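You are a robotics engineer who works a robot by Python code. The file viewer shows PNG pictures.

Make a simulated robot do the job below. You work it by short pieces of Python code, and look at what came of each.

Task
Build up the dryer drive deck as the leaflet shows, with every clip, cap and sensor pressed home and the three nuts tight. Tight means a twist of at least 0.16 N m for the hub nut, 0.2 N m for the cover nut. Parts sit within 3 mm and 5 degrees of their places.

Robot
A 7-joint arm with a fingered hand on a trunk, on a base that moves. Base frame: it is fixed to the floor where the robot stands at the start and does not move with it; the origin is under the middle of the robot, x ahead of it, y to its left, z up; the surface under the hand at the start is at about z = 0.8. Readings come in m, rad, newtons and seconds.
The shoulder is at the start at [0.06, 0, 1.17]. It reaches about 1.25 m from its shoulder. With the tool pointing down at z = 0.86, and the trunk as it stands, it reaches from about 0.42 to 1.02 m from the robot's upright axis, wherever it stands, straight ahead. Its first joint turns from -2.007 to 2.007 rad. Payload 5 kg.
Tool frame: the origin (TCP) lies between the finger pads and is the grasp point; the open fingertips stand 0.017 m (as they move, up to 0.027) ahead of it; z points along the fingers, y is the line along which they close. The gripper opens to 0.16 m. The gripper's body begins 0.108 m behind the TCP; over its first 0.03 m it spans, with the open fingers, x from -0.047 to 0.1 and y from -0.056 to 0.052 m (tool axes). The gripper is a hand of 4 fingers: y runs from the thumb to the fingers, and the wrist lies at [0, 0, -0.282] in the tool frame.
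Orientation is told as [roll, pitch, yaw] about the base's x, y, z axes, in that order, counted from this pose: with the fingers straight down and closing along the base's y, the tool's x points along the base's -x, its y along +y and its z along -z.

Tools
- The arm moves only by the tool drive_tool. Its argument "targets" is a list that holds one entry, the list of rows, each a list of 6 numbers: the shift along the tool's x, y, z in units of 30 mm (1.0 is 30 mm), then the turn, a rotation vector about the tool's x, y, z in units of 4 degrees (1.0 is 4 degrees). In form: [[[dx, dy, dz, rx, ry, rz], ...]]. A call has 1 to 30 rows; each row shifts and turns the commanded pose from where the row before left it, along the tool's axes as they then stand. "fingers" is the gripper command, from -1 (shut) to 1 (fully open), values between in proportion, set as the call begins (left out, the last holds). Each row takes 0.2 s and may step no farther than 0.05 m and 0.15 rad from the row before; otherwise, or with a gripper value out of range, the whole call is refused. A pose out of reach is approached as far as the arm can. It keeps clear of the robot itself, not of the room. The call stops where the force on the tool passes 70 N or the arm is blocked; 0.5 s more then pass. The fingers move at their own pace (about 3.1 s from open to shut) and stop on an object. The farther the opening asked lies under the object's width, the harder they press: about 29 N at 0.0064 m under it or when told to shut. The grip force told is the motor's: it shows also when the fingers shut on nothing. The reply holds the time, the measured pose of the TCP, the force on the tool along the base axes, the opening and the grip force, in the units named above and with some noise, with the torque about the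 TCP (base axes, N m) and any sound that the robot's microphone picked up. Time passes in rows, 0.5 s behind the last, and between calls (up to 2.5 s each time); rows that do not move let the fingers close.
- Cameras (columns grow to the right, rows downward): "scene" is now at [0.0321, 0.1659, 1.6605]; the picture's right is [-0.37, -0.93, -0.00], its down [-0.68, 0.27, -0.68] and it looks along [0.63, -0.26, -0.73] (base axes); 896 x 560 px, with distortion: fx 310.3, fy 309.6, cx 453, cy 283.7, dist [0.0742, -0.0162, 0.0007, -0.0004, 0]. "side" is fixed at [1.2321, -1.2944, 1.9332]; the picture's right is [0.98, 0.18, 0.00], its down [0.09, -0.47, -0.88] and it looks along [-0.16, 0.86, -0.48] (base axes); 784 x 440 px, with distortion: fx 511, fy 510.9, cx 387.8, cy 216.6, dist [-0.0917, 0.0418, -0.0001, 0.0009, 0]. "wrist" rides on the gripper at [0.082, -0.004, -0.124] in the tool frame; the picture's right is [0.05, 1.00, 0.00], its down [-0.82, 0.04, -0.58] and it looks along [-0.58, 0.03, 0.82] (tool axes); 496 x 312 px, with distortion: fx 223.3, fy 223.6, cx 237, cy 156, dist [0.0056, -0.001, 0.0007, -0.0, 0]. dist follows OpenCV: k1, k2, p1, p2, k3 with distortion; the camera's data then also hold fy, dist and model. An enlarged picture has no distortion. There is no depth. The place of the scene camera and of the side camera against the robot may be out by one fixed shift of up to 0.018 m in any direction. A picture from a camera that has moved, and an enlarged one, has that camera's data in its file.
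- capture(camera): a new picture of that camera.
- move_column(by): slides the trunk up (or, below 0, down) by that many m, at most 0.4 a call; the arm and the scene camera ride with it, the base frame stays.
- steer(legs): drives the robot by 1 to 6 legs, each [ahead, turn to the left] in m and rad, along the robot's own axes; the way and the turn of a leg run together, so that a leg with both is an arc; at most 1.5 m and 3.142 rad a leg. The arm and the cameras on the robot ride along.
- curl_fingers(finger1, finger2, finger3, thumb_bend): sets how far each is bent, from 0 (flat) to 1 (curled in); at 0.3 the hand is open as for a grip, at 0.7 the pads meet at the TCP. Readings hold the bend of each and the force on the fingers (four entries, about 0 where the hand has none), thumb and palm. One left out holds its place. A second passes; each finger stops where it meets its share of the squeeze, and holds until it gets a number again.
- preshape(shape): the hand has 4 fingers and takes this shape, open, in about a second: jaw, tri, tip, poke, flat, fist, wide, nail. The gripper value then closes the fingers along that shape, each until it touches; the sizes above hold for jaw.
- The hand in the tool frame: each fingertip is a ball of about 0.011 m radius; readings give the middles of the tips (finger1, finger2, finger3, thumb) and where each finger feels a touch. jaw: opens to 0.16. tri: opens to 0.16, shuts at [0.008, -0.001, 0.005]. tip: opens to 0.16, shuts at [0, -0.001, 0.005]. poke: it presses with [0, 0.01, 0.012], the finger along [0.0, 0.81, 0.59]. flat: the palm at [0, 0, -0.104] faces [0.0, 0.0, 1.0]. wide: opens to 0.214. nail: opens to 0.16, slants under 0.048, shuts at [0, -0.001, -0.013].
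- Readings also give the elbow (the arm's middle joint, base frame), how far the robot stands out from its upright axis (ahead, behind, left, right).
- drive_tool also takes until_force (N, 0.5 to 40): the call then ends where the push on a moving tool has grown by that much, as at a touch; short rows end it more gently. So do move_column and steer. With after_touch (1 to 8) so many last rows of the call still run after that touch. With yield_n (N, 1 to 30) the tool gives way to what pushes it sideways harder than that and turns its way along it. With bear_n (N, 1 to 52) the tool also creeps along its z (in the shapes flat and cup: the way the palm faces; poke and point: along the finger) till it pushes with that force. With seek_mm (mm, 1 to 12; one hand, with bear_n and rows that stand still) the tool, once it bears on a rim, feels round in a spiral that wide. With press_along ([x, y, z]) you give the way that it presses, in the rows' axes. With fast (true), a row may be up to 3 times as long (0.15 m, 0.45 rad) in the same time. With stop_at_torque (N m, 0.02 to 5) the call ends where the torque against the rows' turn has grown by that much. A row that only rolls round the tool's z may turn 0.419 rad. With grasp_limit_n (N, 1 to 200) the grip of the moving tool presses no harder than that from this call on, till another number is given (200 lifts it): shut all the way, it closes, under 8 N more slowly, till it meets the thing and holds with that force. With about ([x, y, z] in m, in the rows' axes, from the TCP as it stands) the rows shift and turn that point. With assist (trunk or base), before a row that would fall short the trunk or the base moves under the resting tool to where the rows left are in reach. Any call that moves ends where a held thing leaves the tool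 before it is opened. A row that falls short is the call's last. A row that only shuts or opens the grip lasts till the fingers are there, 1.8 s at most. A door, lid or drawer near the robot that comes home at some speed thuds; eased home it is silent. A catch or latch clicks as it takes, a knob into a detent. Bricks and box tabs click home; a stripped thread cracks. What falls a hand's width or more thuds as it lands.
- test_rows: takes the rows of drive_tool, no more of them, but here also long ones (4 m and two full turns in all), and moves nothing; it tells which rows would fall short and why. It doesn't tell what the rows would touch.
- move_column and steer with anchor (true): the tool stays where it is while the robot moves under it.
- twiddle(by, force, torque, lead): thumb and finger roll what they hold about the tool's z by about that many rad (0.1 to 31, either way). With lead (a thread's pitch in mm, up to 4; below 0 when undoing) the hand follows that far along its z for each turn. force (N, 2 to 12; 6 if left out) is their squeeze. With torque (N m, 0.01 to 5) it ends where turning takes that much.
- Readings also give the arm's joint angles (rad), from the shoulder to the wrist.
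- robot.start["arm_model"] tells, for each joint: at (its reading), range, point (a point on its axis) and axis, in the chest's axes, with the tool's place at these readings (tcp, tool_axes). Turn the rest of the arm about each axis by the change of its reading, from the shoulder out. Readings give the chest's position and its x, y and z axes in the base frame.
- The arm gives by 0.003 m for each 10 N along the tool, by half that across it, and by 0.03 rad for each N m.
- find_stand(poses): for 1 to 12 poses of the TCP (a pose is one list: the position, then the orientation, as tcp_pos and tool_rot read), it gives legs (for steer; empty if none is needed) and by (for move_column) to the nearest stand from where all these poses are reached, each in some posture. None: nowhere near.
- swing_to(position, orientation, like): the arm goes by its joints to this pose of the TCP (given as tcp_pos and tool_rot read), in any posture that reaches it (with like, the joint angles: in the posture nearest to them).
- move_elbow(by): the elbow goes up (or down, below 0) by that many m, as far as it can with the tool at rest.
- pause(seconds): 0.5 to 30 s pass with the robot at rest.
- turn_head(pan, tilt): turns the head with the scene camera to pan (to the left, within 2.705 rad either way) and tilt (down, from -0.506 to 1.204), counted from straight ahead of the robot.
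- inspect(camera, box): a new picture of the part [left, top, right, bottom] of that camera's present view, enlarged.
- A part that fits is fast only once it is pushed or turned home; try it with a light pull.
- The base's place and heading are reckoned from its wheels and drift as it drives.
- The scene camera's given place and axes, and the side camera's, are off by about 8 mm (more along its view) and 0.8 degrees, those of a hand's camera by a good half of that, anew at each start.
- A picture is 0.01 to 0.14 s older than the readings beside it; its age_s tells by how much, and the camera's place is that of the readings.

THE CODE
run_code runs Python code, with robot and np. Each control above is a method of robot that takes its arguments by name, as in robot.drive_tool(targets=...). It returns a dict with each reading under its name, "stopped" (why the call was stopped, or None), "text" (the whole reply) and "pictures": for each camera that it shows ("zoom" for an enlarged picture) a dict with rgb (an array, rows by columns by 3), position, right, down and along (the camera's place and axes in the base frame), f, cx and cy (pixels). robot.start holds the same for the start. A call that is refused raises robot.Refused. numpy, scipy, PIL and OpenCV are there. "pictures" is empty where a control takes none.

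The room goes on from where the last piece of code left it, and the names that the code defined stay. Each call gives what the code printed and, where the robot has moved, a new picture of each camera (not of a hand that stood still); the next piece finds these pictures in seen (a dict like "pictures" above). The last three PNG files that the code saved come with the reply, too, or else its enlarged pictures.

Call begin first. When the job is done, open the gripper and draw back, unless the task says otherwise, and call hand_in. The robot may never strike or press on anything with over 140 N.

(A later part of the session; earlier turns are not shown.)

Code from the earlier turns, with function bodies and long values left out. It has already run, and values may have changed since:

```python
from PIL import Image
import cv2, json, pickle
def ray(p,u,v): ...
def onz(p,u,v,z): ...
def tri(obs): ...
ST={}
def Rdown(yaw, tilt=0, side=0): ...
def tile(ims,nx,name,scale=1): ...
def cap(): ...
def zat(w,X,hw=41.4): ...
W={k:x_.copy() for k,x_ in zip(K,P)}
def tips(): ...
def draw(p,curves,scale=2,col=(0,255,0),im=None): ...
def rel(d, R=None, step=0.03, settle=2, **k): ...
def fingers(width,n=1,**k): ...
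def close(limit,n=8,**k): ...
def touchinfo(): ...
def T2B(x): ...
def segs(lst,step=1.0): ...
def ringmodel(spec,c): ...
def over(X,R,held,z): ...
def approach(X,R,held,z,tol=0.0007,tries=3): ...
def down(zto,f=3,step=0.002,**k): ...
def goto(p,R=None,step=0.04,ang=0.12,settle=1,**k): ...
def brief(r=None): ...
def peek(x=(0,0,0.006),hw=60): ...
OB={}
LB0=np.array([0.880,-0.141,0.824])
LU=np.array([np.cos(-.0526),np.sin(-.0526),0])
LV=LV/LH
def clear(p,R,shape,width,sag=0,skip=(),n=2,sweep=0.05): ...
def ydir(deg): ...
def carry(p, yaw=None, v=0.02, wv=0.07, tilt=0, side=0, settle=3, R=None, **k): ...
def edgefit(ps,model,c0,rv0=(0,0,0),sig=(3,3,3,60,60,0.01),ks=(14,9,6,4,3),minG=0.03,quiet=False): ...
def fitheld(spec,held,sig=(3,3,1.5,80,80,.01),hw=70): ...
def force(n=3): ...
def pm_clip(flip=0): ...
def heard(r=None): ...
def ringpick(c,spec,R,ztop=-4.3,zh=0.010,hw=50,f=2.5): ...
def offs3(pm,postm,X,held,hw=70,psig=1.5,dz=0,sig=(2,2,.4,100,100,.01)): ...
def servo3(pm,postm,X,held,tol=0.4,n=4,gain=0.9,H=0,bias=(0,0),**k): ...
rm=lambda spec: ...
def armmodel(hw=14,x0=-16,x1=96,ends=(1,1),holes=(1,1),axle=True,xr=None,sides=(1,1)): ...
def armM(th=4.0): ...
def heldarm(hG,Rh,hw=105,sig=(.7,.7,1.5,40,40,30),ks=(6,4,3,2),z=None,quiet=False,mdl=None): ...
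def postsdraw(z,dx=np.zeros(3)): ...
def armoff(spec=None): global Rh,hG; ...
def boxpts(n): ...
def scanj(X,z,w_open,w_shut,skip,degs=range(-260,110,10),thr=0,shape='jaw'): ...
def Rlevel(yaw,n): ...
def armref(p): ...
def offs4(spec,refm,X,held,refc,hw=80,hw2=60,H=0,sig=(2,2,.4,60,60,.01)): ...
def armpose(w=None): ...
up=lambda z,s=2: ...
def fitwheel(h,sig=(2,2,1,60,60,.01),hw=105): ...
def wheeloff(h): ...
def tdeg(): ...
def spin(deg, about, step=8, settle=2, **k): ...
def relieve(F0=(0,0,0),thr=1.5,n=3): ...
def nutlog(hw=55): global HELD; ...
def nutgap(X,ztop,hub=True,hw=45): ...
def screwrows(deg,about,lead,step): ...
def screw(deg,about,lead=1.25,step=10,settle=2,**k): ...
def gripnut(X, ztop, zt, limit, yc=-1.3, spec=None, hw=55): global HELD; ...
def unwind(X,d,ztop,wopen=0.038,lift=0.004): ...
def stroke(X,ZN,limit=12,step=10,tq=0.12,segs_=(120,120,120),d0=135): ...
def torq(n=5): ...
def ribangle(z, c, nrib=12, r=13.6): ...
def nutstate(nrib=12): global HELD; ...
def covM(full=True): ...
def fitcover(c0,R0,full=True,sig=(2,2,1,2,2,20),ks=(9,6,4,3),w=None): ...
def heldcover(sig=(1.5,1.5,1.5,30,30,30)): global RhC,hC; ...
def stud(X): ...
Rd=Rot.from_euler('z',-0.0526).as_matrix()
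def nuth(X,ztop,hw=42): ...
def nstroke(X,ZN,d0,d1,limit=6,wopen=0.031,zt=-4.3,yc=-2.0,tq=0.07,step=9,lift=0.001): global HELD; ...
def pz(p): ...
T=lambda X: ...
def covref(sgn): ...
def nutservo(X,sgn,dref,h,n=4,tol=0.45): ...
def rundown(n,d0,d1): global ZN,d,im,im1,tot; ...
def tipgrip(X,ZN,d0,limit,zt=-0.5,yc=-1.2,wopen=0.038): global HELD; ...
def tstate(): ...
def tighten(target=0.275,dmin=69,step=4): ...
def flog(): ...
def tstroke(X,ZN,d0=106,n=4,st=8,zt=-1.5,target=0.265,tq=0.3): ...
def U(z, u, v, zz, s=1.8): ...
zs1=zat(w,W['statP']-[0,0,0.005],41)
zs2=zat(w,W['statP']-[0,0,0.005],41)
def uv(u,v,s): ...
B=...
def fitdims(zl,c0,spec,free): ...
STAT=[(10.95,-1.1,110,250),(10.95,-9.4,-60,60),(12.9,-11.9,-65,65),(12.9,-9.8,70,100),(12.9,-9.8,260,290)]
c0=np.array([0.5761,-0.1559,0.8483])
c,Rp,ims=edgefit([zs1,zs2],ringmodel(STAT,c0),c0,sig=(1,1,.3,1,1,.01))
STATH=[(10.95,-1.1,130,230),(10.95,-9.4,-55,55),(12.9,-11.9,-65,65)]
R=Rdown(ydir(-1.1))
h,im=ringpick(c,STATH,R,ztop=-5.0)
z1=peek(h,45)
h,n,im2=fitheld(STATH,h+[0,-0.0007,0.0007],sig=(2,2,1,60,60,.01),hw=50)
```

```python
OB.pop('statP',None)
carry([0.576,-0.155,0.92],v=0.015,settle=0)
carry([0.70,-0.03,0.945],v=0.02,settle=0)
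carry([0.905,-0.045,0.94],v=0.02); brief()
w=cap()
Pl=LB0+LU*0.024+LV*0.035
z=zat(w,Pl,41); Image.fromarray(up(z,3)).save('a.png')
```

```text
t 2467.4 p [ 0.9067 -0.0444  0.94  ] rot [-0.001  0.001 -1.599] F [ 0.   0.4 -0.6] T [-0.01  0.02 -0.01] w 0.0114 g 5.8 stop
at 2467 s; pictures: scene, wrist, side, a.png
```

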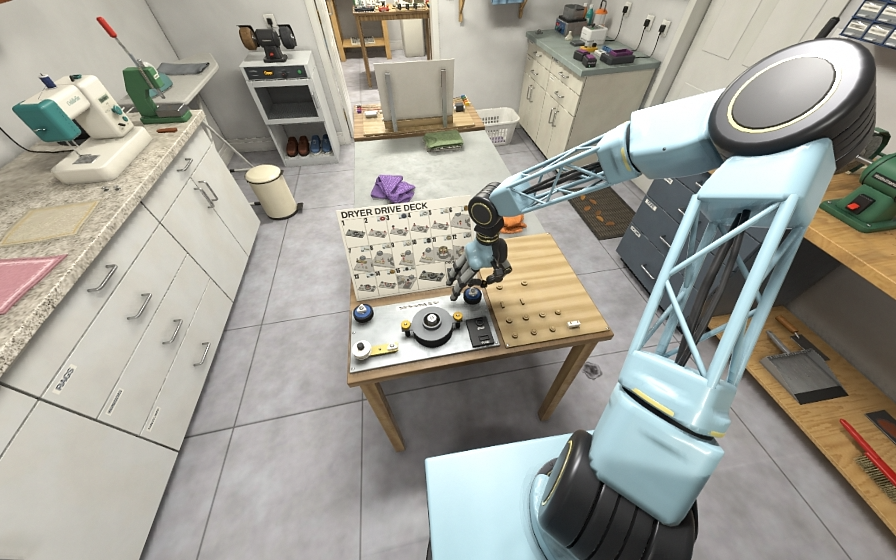

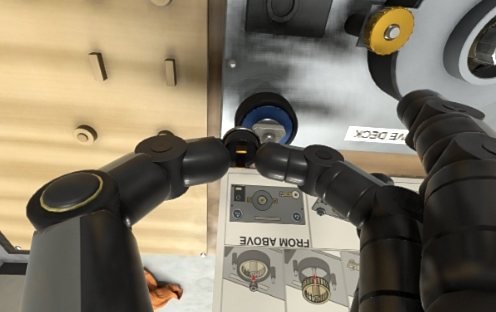

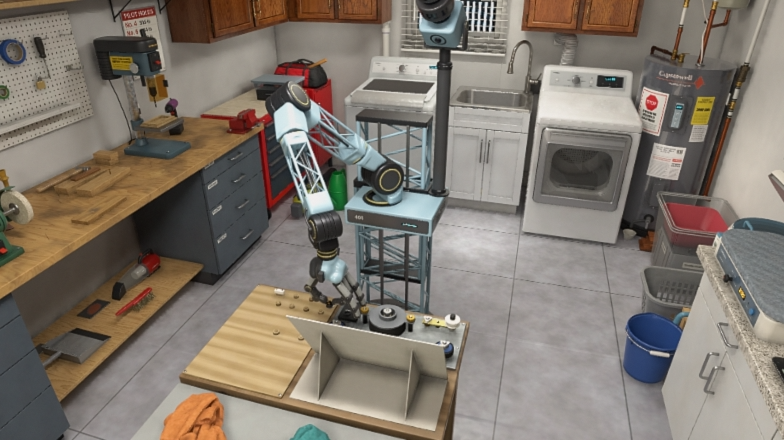

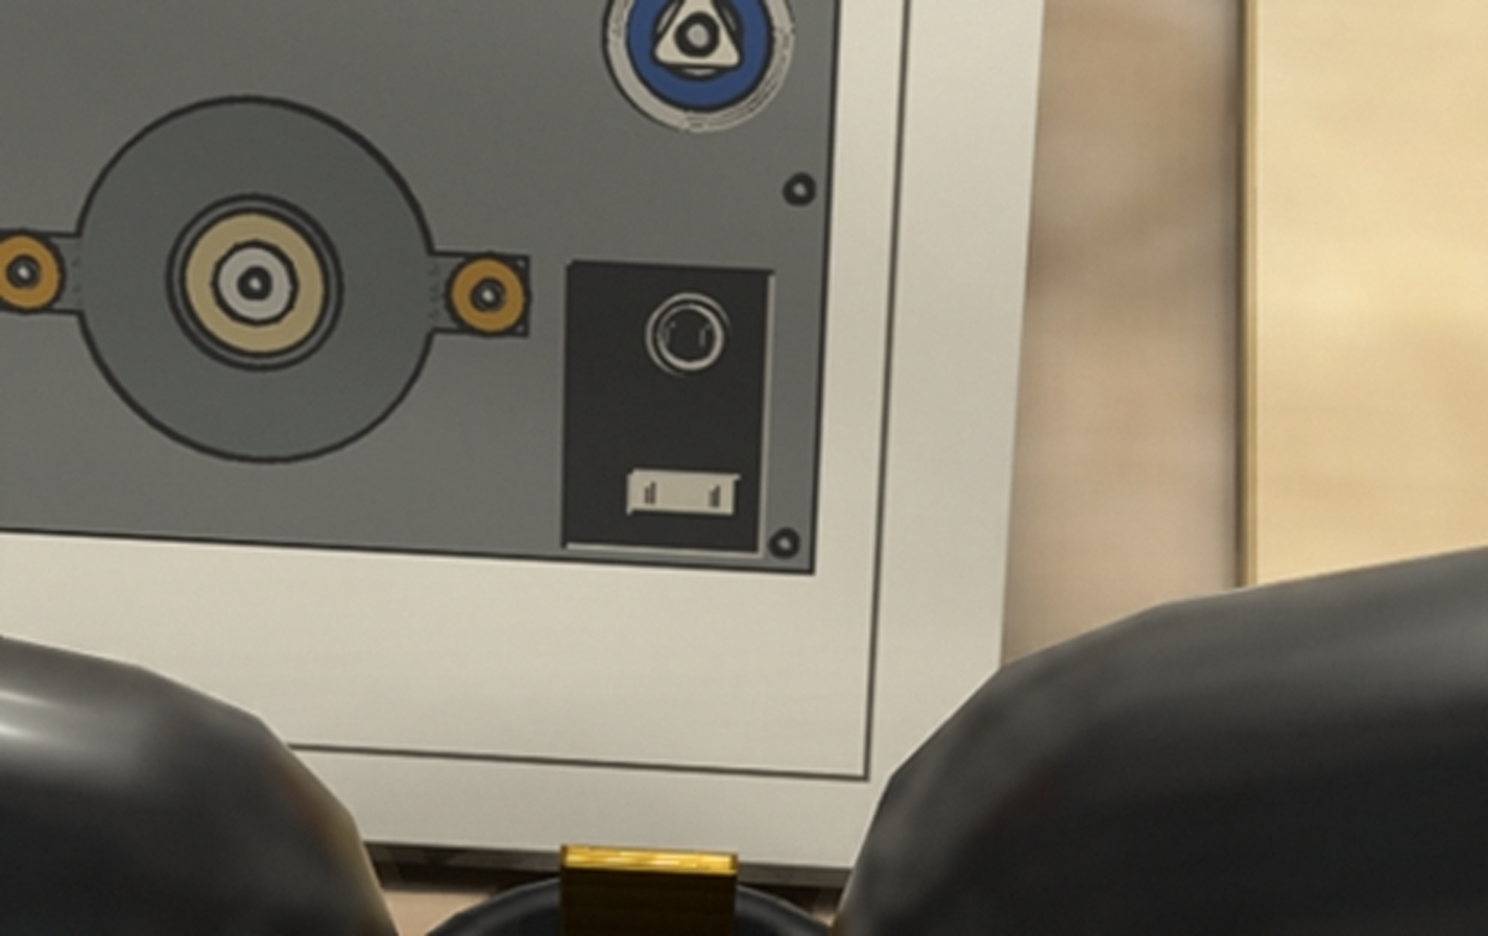

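```python
X=np.array([0.9343,0.0303,0.8497]); R=Rdown(ydir(87))
carry([0.93,0.025,0.94],ydir(87),v=0.02,wv=0.07)
h,n,im2=fitheld(STATH,h,sig=(2,2,1,60,60,.01),hw=50)
approach(X,R,h,0.893)
w=cap(); z=zat(w,X,45)
SOCK=[(12.0,0,0,356),(9.05,0,0,356),(12.45,-4.7,-60,60)]
cs,_,i1=edgefit(z,ringmodel(SOCK,X),X,sig=(1.5,1.5,.01,.01,.01,.01),ks=(8,6,4,3))
tile([im2,i1[0]],2,'a.png',0.9)
```

```text
fit c [0.9293 0.0232 0.9447] d [ 0.3  -0.08 -0.27] rot deg [ 0.88 -0.2   0.  ] inl 0.89
held [-0.65 -2.32 -4.72] normal [ 0.0009 -0.0134 -0.9999]
approach err mm [-0.4  0.5  0.6]
fit c [0.9345 0.0307 0.8497] d [ 0.19  0.38 -0.  ] rot deg [ 0.  0. -0.] inl 0.51
at 2479 s; pictures: scene, wrist, side, a.png
```

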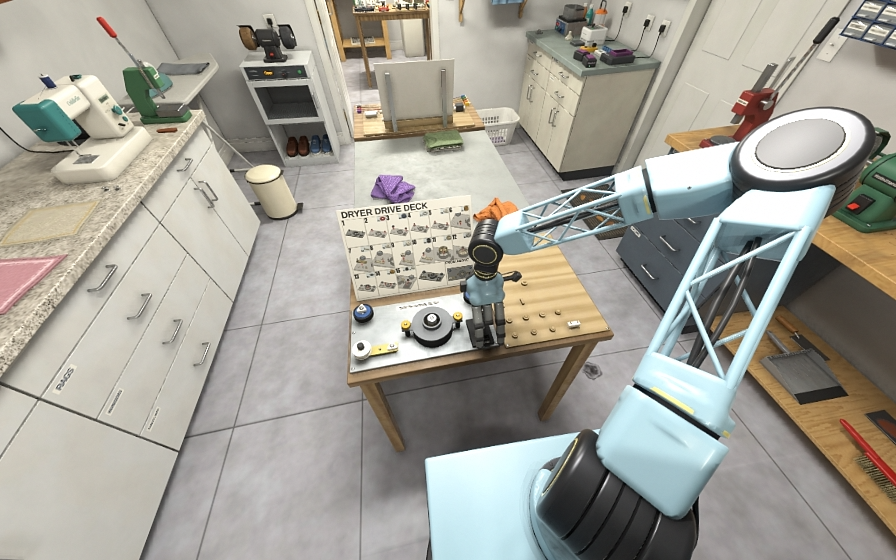

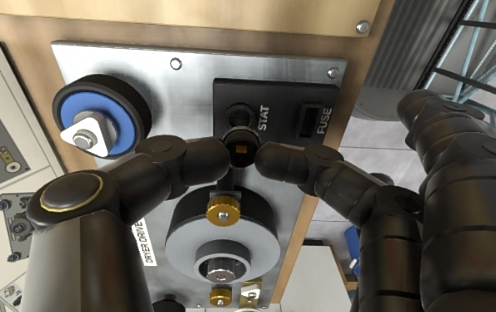

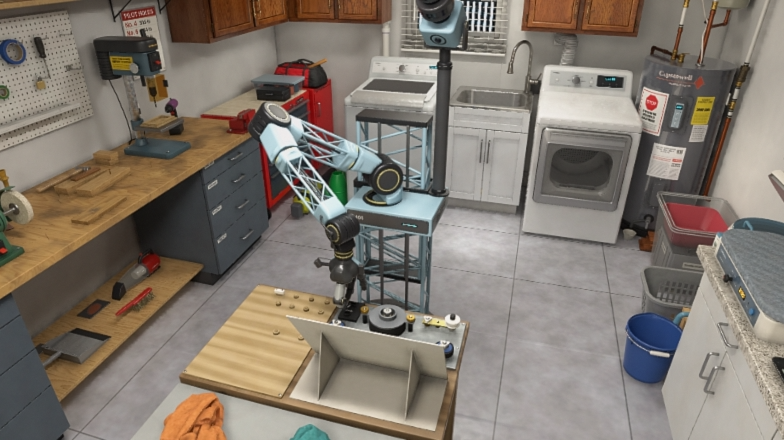

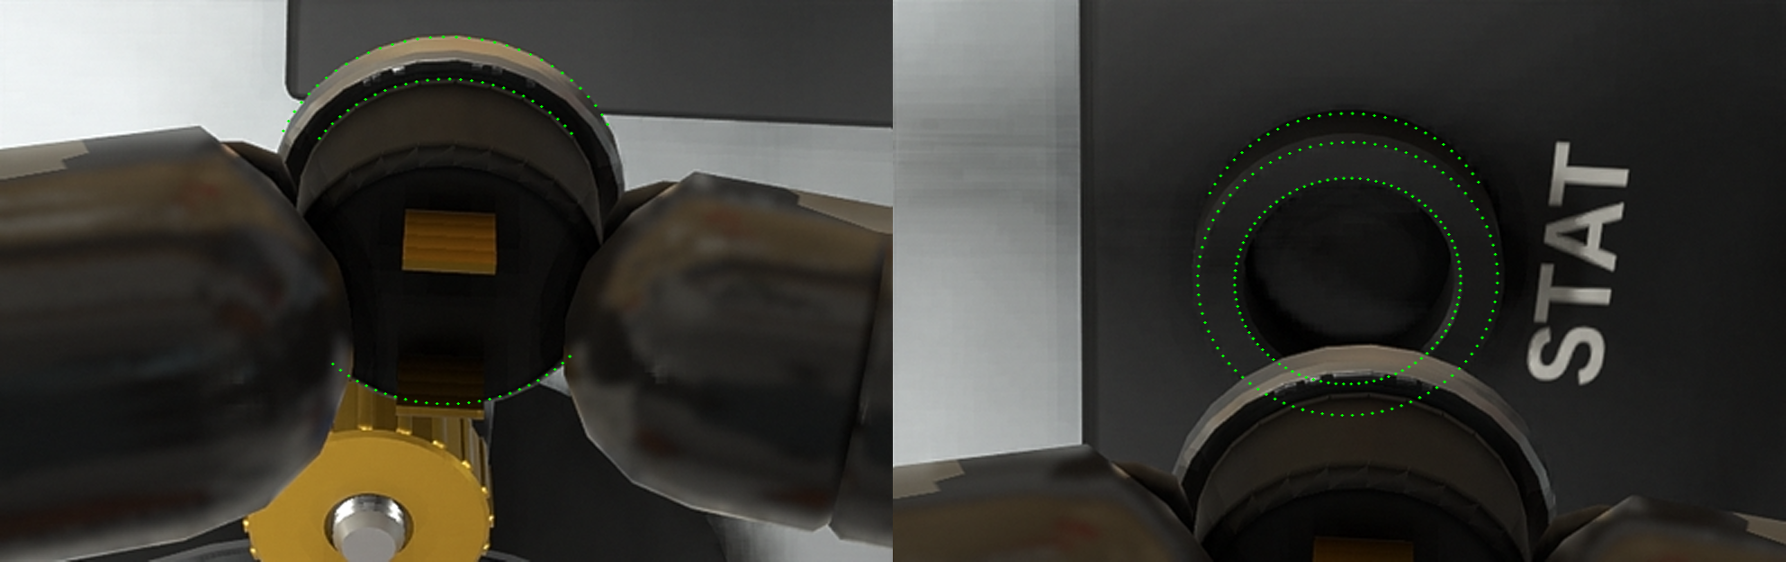

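```python
zb_=zat(w,X+[-0.015,0,-0.005],70)
pl=onz(z,(1081.5-893)/1.8,150,0.8445); print('left edge',Rd.T@(pl-cs)*1e3)
yl=(Rd.T@(pl-cs))[1]*1e3
def blockref(xn,yl,ylim=(-15,30),xlim=(-24,-8)):
    P,T=segs([((xlim[0],yl,-5.2),(xlim[1],yl,-5.2)),((xn,ylim[0],-17.5),(xn,ylim[1],-17.5))],0.7); return P@Rd.T,T@Rd.T
Image.fromarray(draw(zb_,[np.repeat(cs+blockref(-28,yl)[0],2,0)])).save('a.png')
zh=peek(h,41); Image.fromarray(np.clip(cv2.resize(zh['rgb'],None,fx=2,fy=2,interpolation=cv2.INTER_CUBIC).astype(float)*1.8,0,255).astype(np.uint8)).save('b.png')
```

```text
left edge [  2.4956 -21.6432  -5.2   ]
at 2479 s; pictures: a.png, b.png
```

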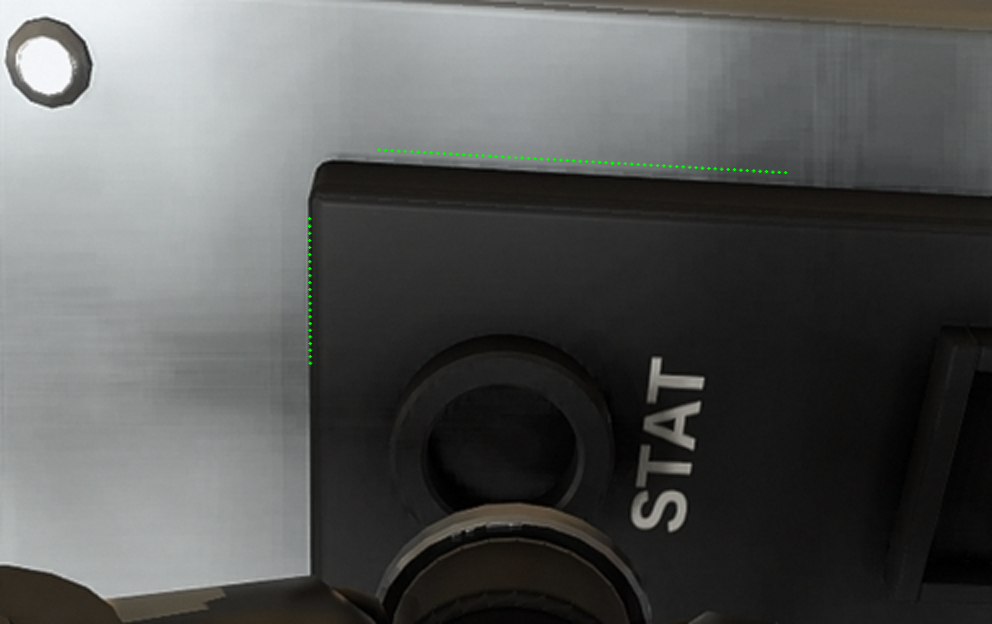

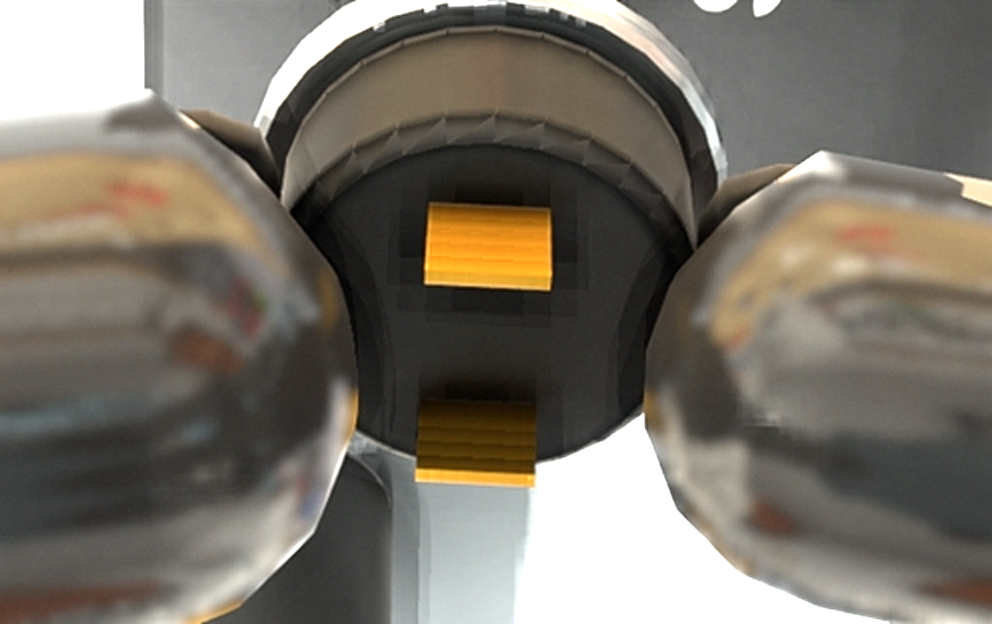

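```python
zt_=T2B(h)[2]+0.0062
a=onz(zh,487.5/2-.25,283/2-.25,zt_); b=onz(zh,475.5/2-.25,478/2-.25,zt_); print('blade bearing',np.degrees(np.arctan2(*(b-a)[[1,0]])),np.linalg.norm(b-a), 'tool',tdeg())
BR=blockref(-26.5,yl)
cr,_,i2=edgefit(zb_,BR,cs,sig=(1.5,1.5,.01,.01,.01,.01),ks=(12,8,6,4,3)); dref=cs-cr; print(dref*1e3)
def sensservo(spec,BR,X,dref,h,H,n=5,tol=0.35,rc=(-0.018,0,-0.008)):
    for i in range(n):
        dB,a,b=offs4(spec,BR,X,h,X+rc,hw=50,hw2=75,H=H,sig=(2,2,.3,30,30,.01)); d=dB[:2]+dref[:2]*1e3
        if np.hypot(*d)<tol: break
        if i<n-1: rel([d[0]*0.8e-3,d[1]*0.8e-3,0],settle=3)
    print('left',np.round(d,2)); return a,b
print(clear(over(X,R,h,0.858),R,'nail',0.0113,1.0,('statS',),4))
goto([ST['p'][0],ST['p'][1],0.868],step=0.004,settle=3,until_force=3); brief()
a,b=sensservo(STATH,BR,X,dref,h,19)
tile([a,b],2,'a.png',0.9)
```

```text
blade bearing -2.016362685487145 0.01171475956007897 tool 87.30732754615599
fit c [0.9344 0.0305 0.8497] d [-0.12 -0.13 -0.  ] rot deg [-0.  0.  0.] inl 1.0
[0.1195 0.1315 0.    ]
[(11.2, 'block', 3), (16.9, 'rolR', 1), (18.4, 'fuseS', 0), (21.4, 'clR', 1)]
t 2481.4 p [0.9325 0.033  0.8674] rot [ 0.002 -0.002 -0.047] F [-0.7 -0.4 -0.6] T [ 0.01  0.03 -0.01] w 0.0114 g 5.3 stop 
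  off base [ 0.81 -0.41 -3.53] part [-0.6 -2.3 -4.7] up [ 0.001 -0.008] ref [-0.5  0.3] z 0.8674
  off base [-0.14 -0.09 -3.46] part [-0.6 -2.3 -4.7] up [ 0.    -0.008] ref [-0.4 -0.1] z 0.8676
left [-0.02  0.04]
at 2482 s; pictures: scene, wrist, side, a.png
```

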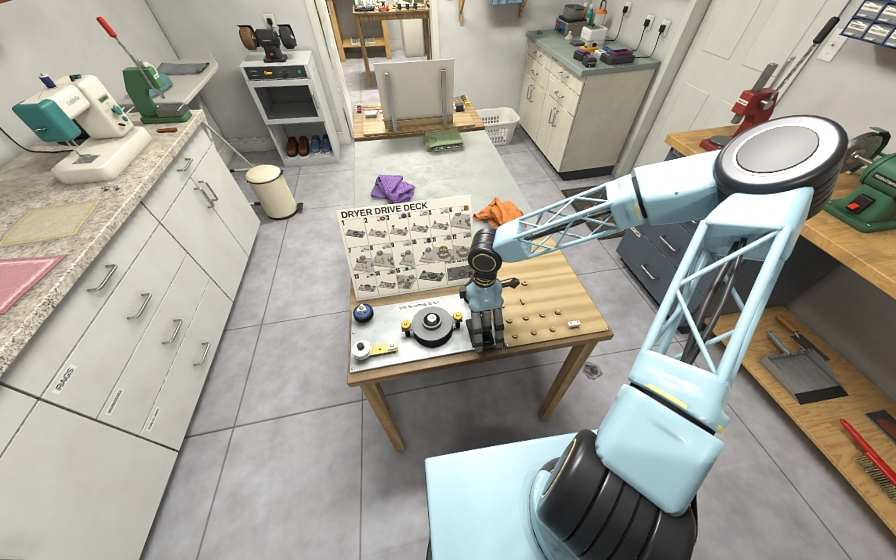

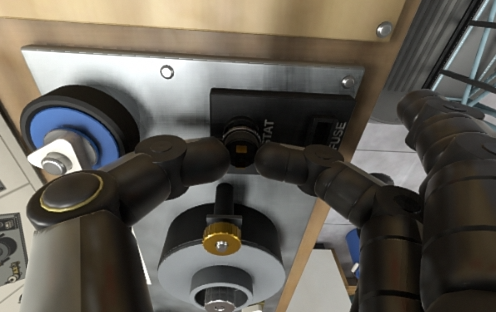

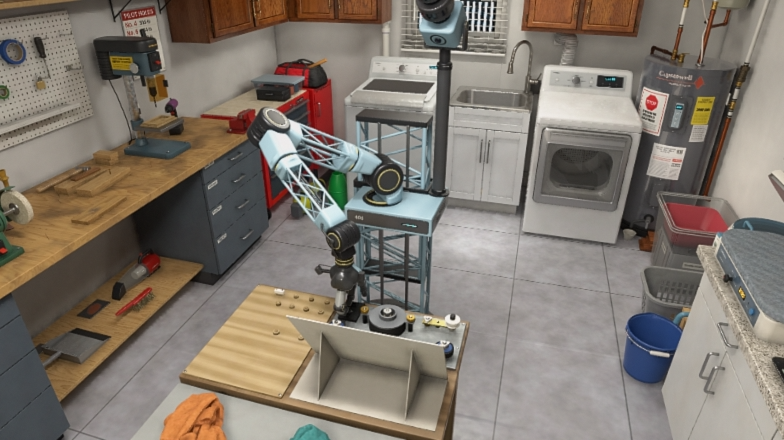

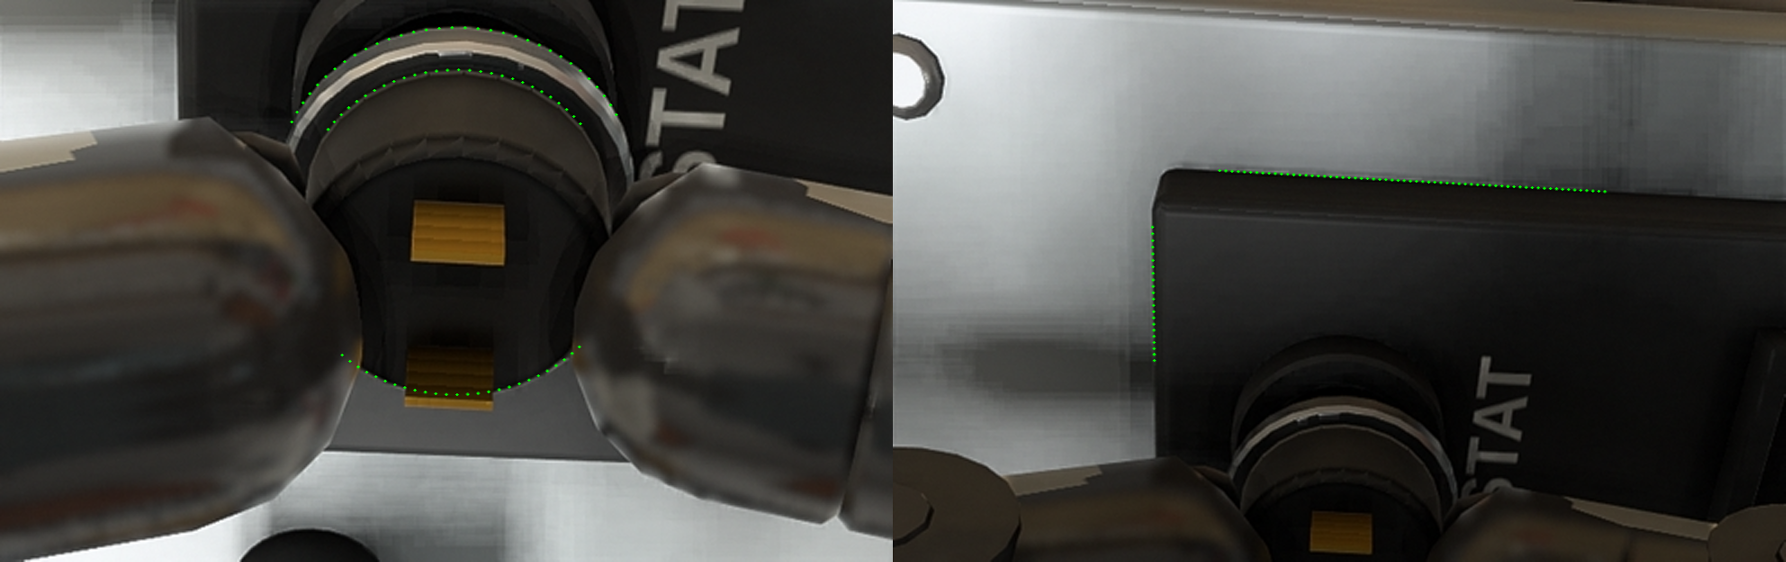

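```python
F0=force(); print(F0)
r=down(0.857,f=2.5,step=0.0007); print(heard(),force()-F0)
h2,n,im2=fitheld(STATH,h,sig=(2,2,1.5,60,60,.01),hw=50); print(T2B(h2))
tile([im2],1,'a.png',0.9)
```

```text
[ 0.4  0.  -0.3]
t 2484.6 p [0.9331 0.0324 0.8651] rot [ 0.002 -0.002 -0.047] F [-0.2  0.1 -0.4] T [0.01 0.   0.  ] w 0.0119 g 5.3 stop stopped in row 5: the force on the tool changed by as much as was asked; the commanded pos
[] [-0.9 -0.2  0.5]
fit c [0.9337 0.0299 0.8698] d [-0.03 -0.09  0.14] rot deg [1.42 0.54 0.  ] inl 0.92
held [-0.62 -2.41 -4.86] normal [-0.0126 -0.0225 -0.9997]
[0.9336 0.03   0.8699]
at 2485 s; pictures: scene, wrist, side, a.png
```

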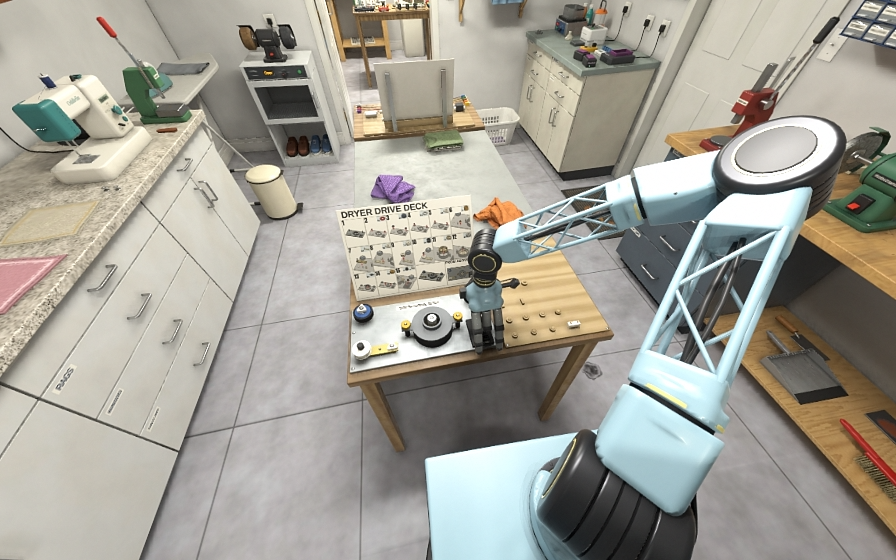

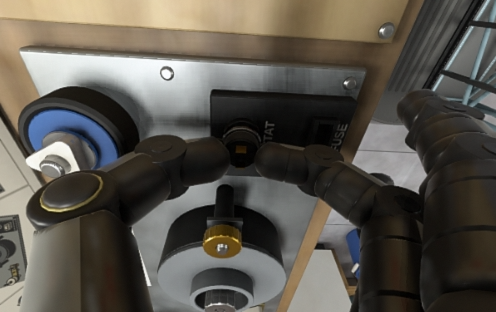

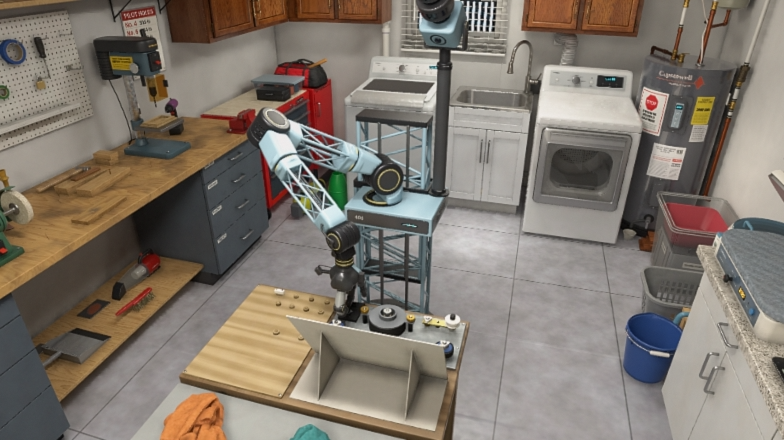

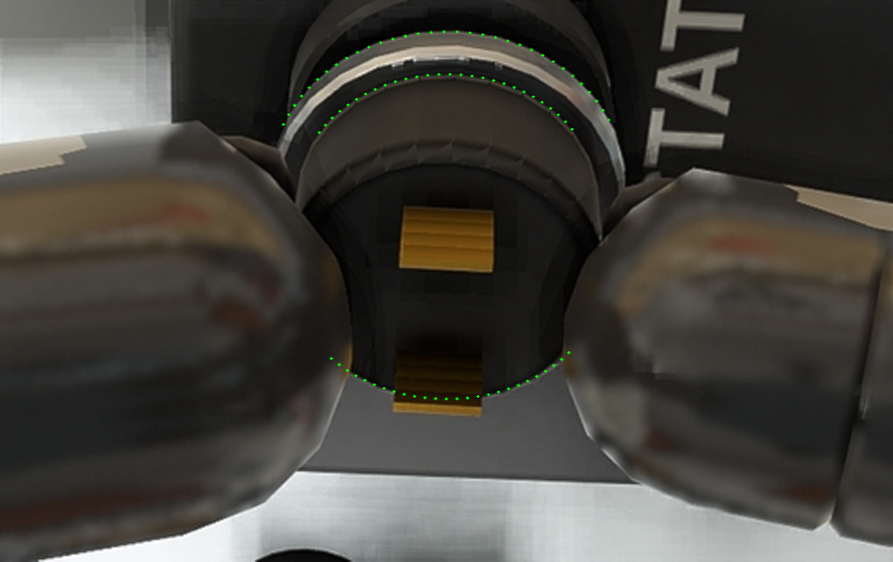

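```python
dB,a,b=offs4(STATH,BR,X,h2,X+(-0.018,0,-0.008),hw=50,hw2=75,H=19,sig=(2,2,.3,30,30,.01)); print(dB[:2]+dref[:2]*1e3)
w=cap(); z=zat(w,X+[-0.006,0,0.003],41)
im=np.clip(cv2.resize(z['rgb'],None,fx=3,fy=3,interpolation=cv2.INTER_CUBIC).astype(float)*2.2,0,255).astype(np.uint8)
Image.fromarray(im).save('a.png')
za=robot.inspect(camera='side',box=[325,293,365,316])['pictures']['zoom']['rgb']; zb=robot.inspect(camera='scene',box=[468,312,506,336])['pictures']['zoom']['rgb']
tile([np.clip(za*1.5,0,255).astype(np.uint8),np.clip(zb*1.5,0,255).astype(np.uint8)],2,'b.png',1)
```

```text
off base [ 0.18  0.35 -1.13] part [-0.6 -2.3 -4.9] up [ 0.005 -0.01 ] ref [-0.5  0.2] z 0.865
[0.3001 0.4785]
at 2485 s; pictures: a.png, b.png
```

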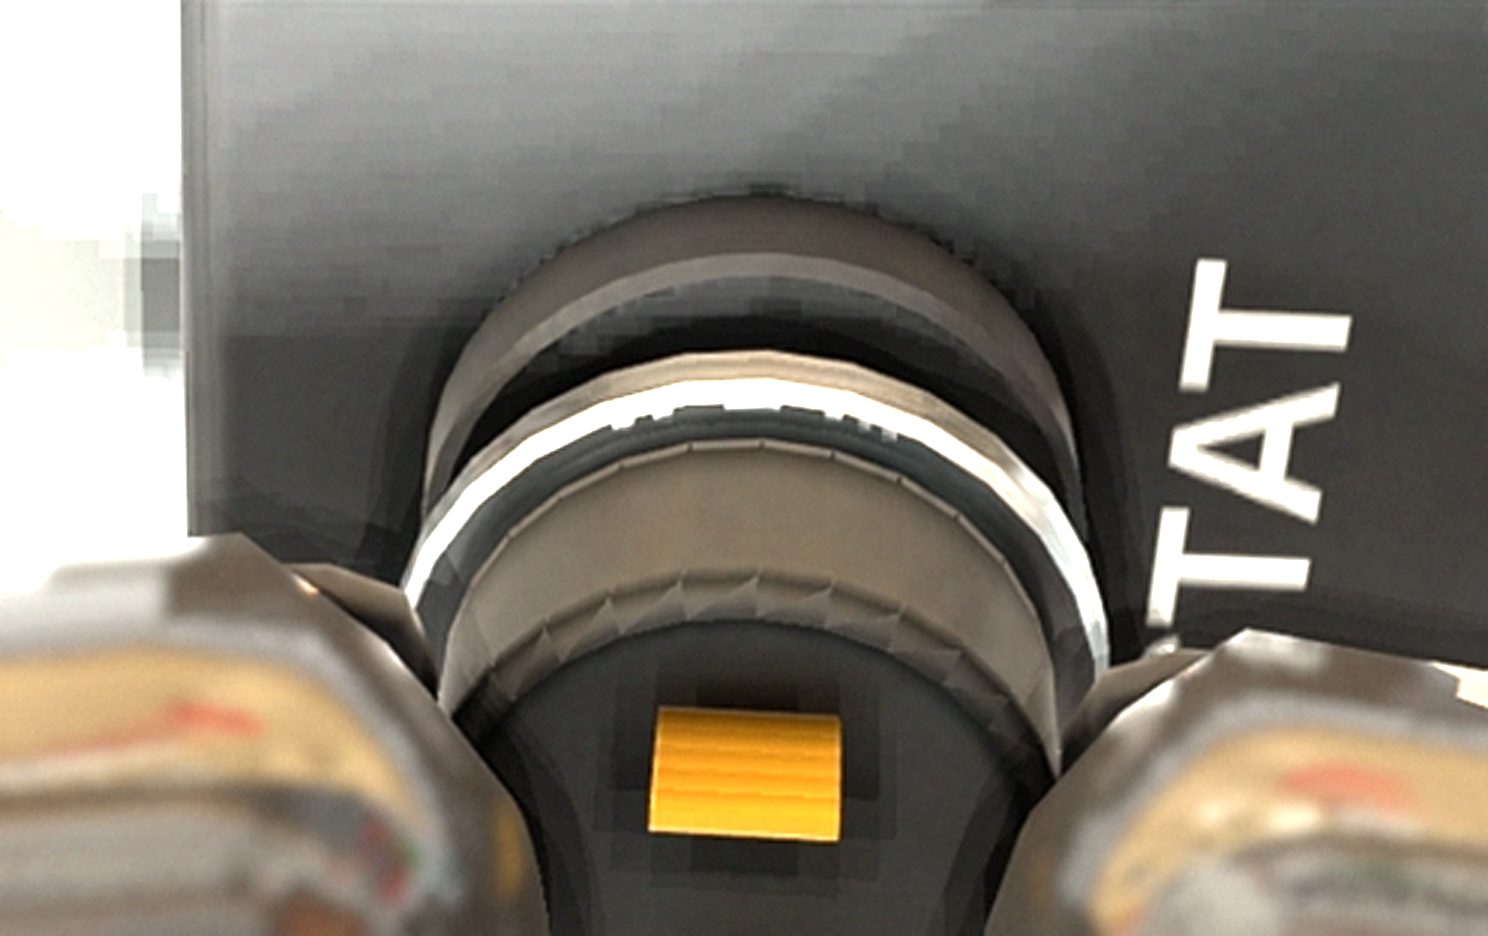

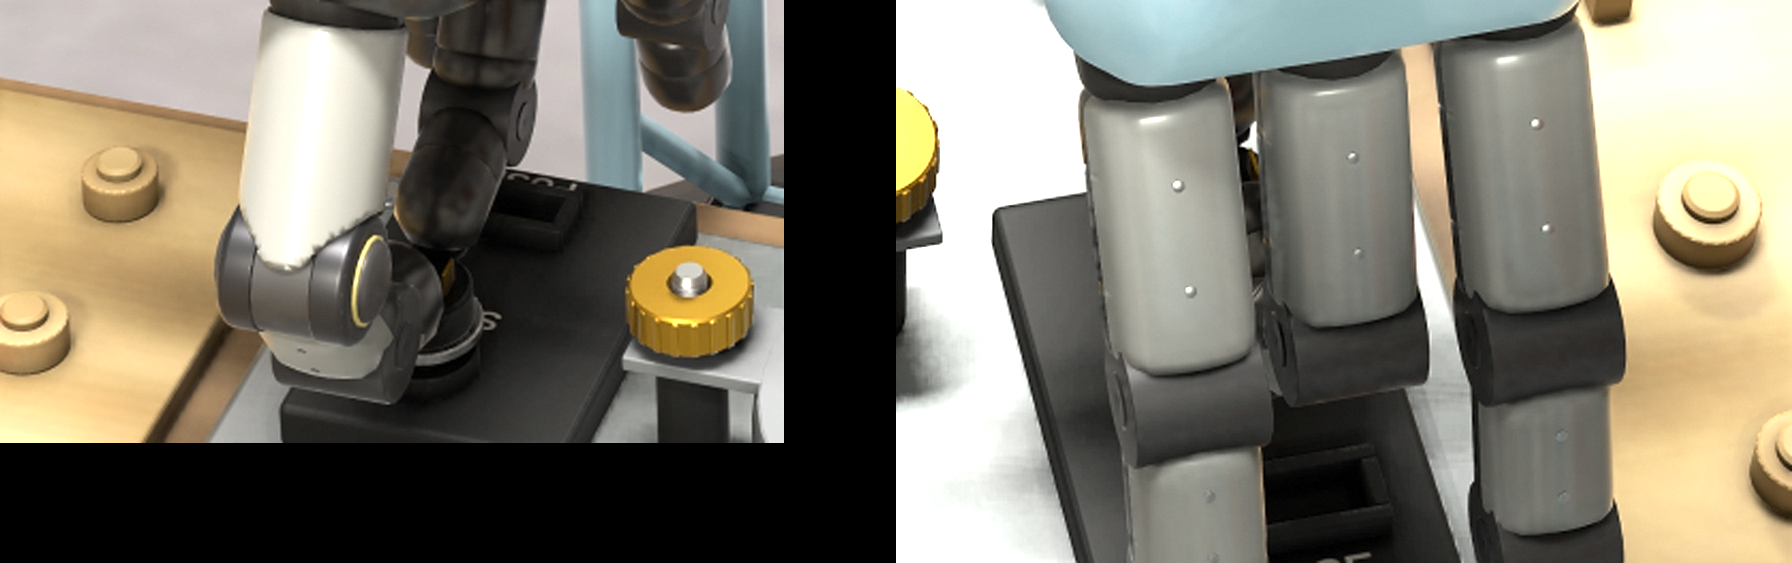

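```python
rel([0.0001,0.0003,0.0003],settle=2)
r=down(0.857,f=4.5,step=0.0007); print(heard(),force()-F0, torq(3)[0])
h2,n,im2=fitheld(STATH,h2,sig=(2,2,1.5,60,60,.01),hw=50); print(T2B(h2))
dB,a,b=offs4(STATH,BR,X,h2,X+(-0.018,0,-0.008),hw=50,hw2=75,H=19.6,sig=(2,2,.3,30,30,.01)); print(dB[:2]+dref[:2]*1e3)
tile([im2],1,'a.png',0.9)
```

```text
t 2489.0 p [0.9339 0.0314 0.8601] rot [ 0.002 -0.002 -0.047] F [-3.   0.5  2. ] T [ 0.   -0.03 -0.01] w 0.0127 g 6.0 stop stopped in row 12: the force on the tool changed by as much as was asked; the commanded po
   SOUND ['heard: snap']
['heard: snap'] [-3.3  1.3  1. ] [-0.05   -0.0233  0.01  ]
fit c [0.9341 0.0294 0.8648] d [-0.08  0.19  0.21] rot deg [ 0.07 -0.12  0.  ] inl 0.91
held [-0.54 -2.23 -5.07] normal [ 0.0002  0.0004 -1.    ]
[0.9343 0.0291 0.8652]
  off base [ 1.15 -0.13  4.45] part [-0.5 -2.2 -5.1] up [-0.001  0.   ] ref [ 1.  -1.1] z 0.8601
[1.2664 0.0047]
at 2491 s; pictures: scene, wrist, side, a.png
```

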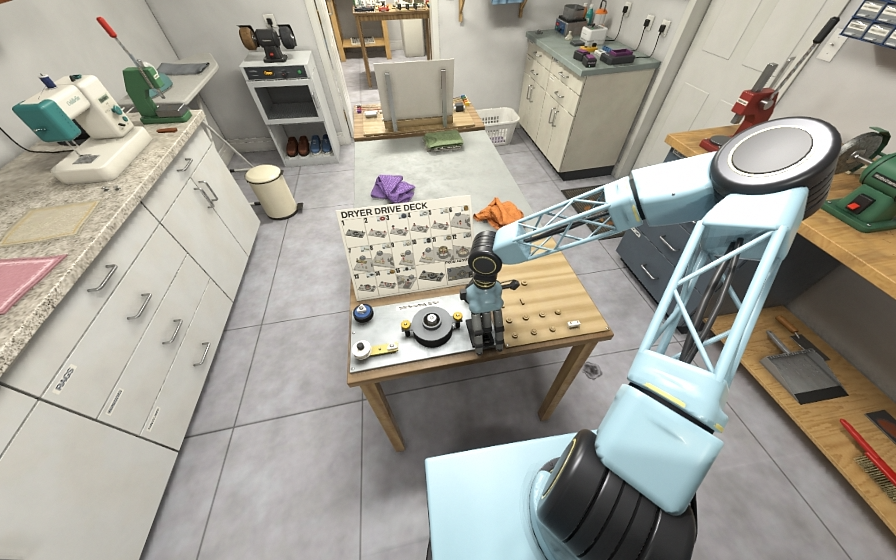

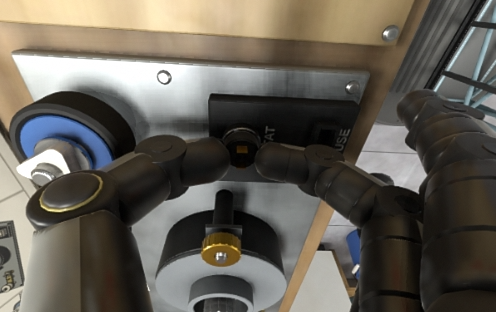

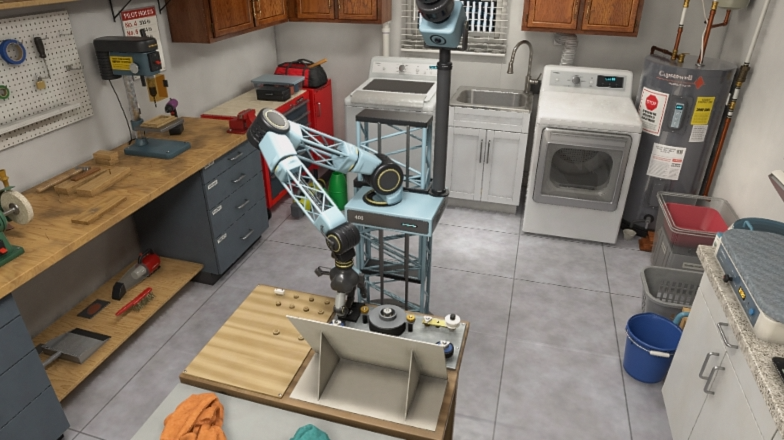

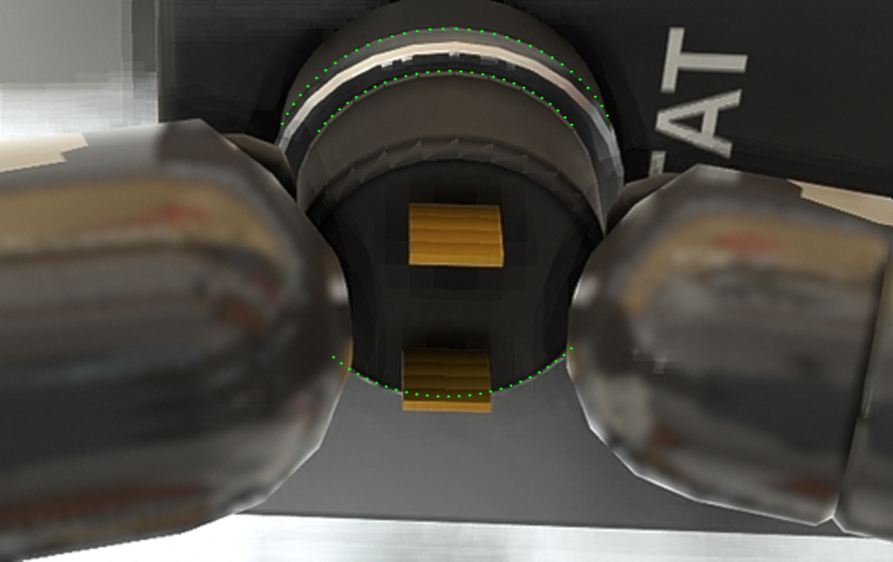

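```python
relieve(F0,thr=1.2,n=3)
r=down(0.857,f=5,step=0.0006); print(heard(),force()-F0)
h2,n,im=fitheld(STATH,h2,sig=(2,2,1.5,30,30,.01),hw=50); print(T2B(h2))
r=goto(ST['p']+[0,0,0.002],step=0.0005,settle=0,until_force=2.5); brief(); print(force()-F0)
h3,n,im=fitheld(STATH,h2,sig=(2,2,1.5,30,30,.01),hw=50); print(T2B(h3))
fingers(0.028,4); goto(ST['p']+[0,0,0.03],step=0.005,settle=3)
c0=np.array([0.9343,0.0303,0.8648]); z=zat(cap(),c0-[0,0,0.006],41)
c,Rp,ims=edgefit(z,ringmodel(STAT,c0),c0,sig=(1.5,1.5,1,20,20,.01))
tile([np.clip(ims[0]*1.6,0,255).astype(np.uint8)],1,'a.png',1)
OB['statD']=('c',c0[:2],0.013,0.871)
```

```text
t 2495.4 p [0.9338 0.0314 0.86  ] rot [ 0.002 -0.002 -0.047] F [0.6 0.2 1.3] T [-0.04  0.02  0.01] w 0.0128 g 5.0 stop stopped in row 6: the force on the tool changed by as much as was asked; the commanded pos
[] [-0.1  0.6  0.3]
fit c [0.934  0.0294 0.8648] d [0.08 0.03 0.09] rot deg [-0.02  0.03 -0.  ] inl 0.87
held [-0.62 -2.2  -5.16] normal [-0.0023  0.002  -1.    ]
[0.9343 0.0292 0.8652]
t 2497.2 p [0.9338 0.0314 0.8601] rot [ 0.002 -0.002 -0.047] F [ 0.4  1.  -0.3] T [-0.07 -0.01 -0.03] w 0.0121 g 5.9 stop stopped in row 3: the force on the tool changed by as much as was asked; the commanded pos
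[0.1 0.3 1.2]
fit c [0.934  0.0294 0.8649] d [-0.02 -0.01 -0.07] rot deg [-0.03  0.13 -0.  ] inl 0.89
held [-0.6  -2.2  -5.09] normal [-0.004   0.0022 -1.    ]
[0.9343 0.0292 0.8652]
fit c [0.934  0.0303 0.8643] d [-0.27 -0.01 -0.49] rot deg [-0.02 -0.01  0.  ] inl 0.84
at 2502 s; pictures: scene, wrist, side, a.png
```

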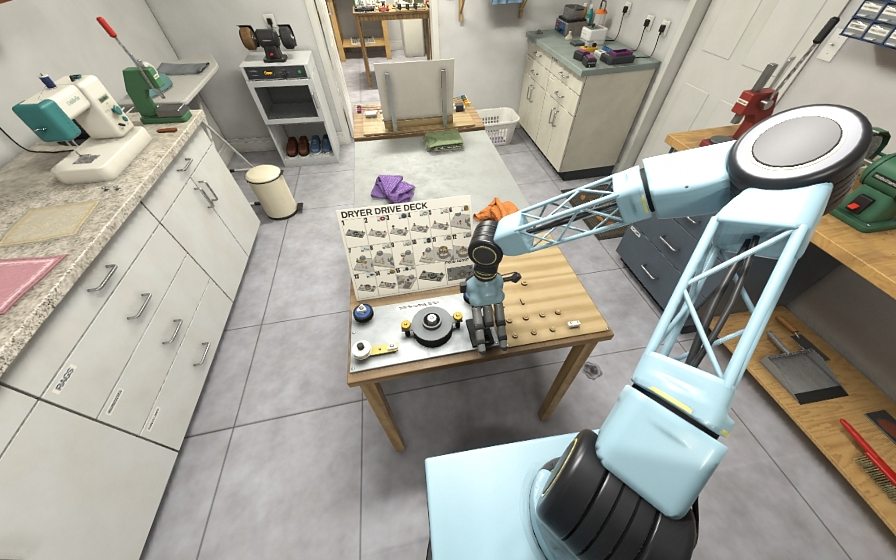

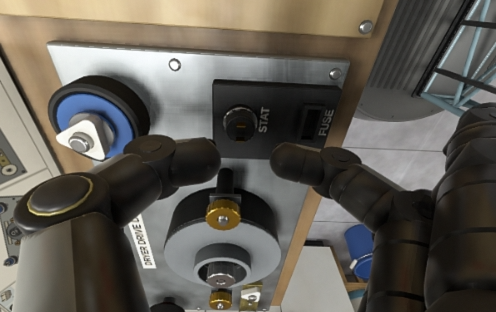

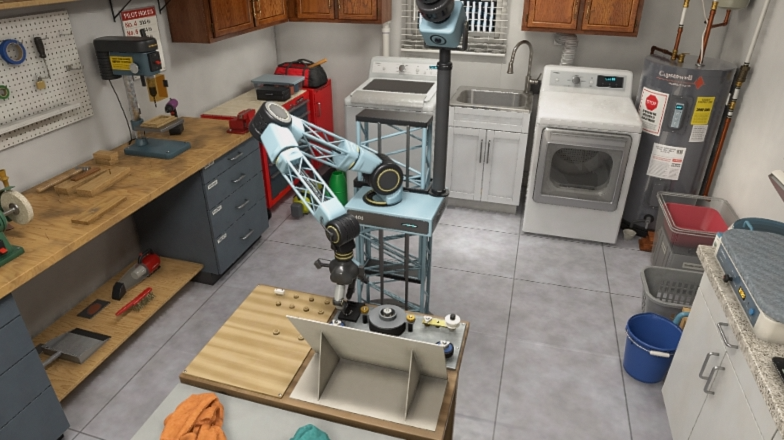

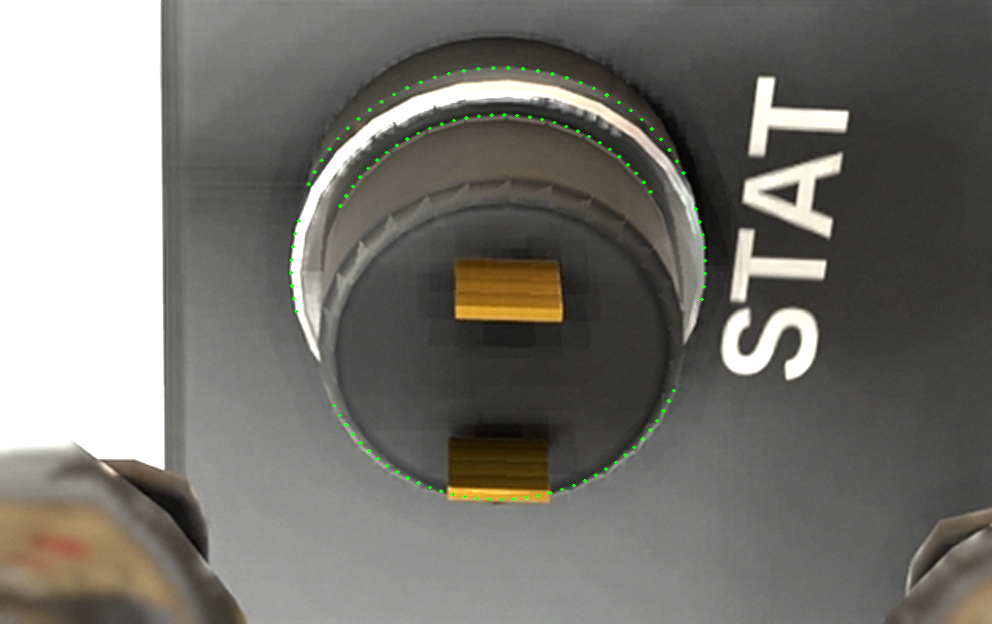

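```python
a=onz(z,509/2-.25,313/2-.25,0.8706); b=onz(z,499/2-.25,494/2-.25,0.8706); print('blade bearing',np.degrees(np.arctan2(*(b-a)[[1,0]])),np.linalg.norm(b-a))
carry([0.90,0.05,0.92],v=0.02,settle=0); fingers(0.045,1)
c0=W['fuseP']
carry([c0[0]+0.03,c0[1],0.885],v=0.035); zf1=zat(cap(),c0-[0,0,0.004],45)
carry([c0[0]-0.045,c0[1]+0.0,0.868],v=0.025); zf2=zat(cap(),c0-[0,0,0.004],45)
za=robot.inspect(camera='side',box=[260,280,300,303])['pictures']['zoom']['rgb']
tile([up(zf1),up(zf2)],2,'a.png',1); Image.fromarray(za).save('b.png')
```

```text
blade bearing -1.9454715157915057 0.0119299926288597
at 2508 s; pictures: scene, wrist, side, a.png, b.png
```

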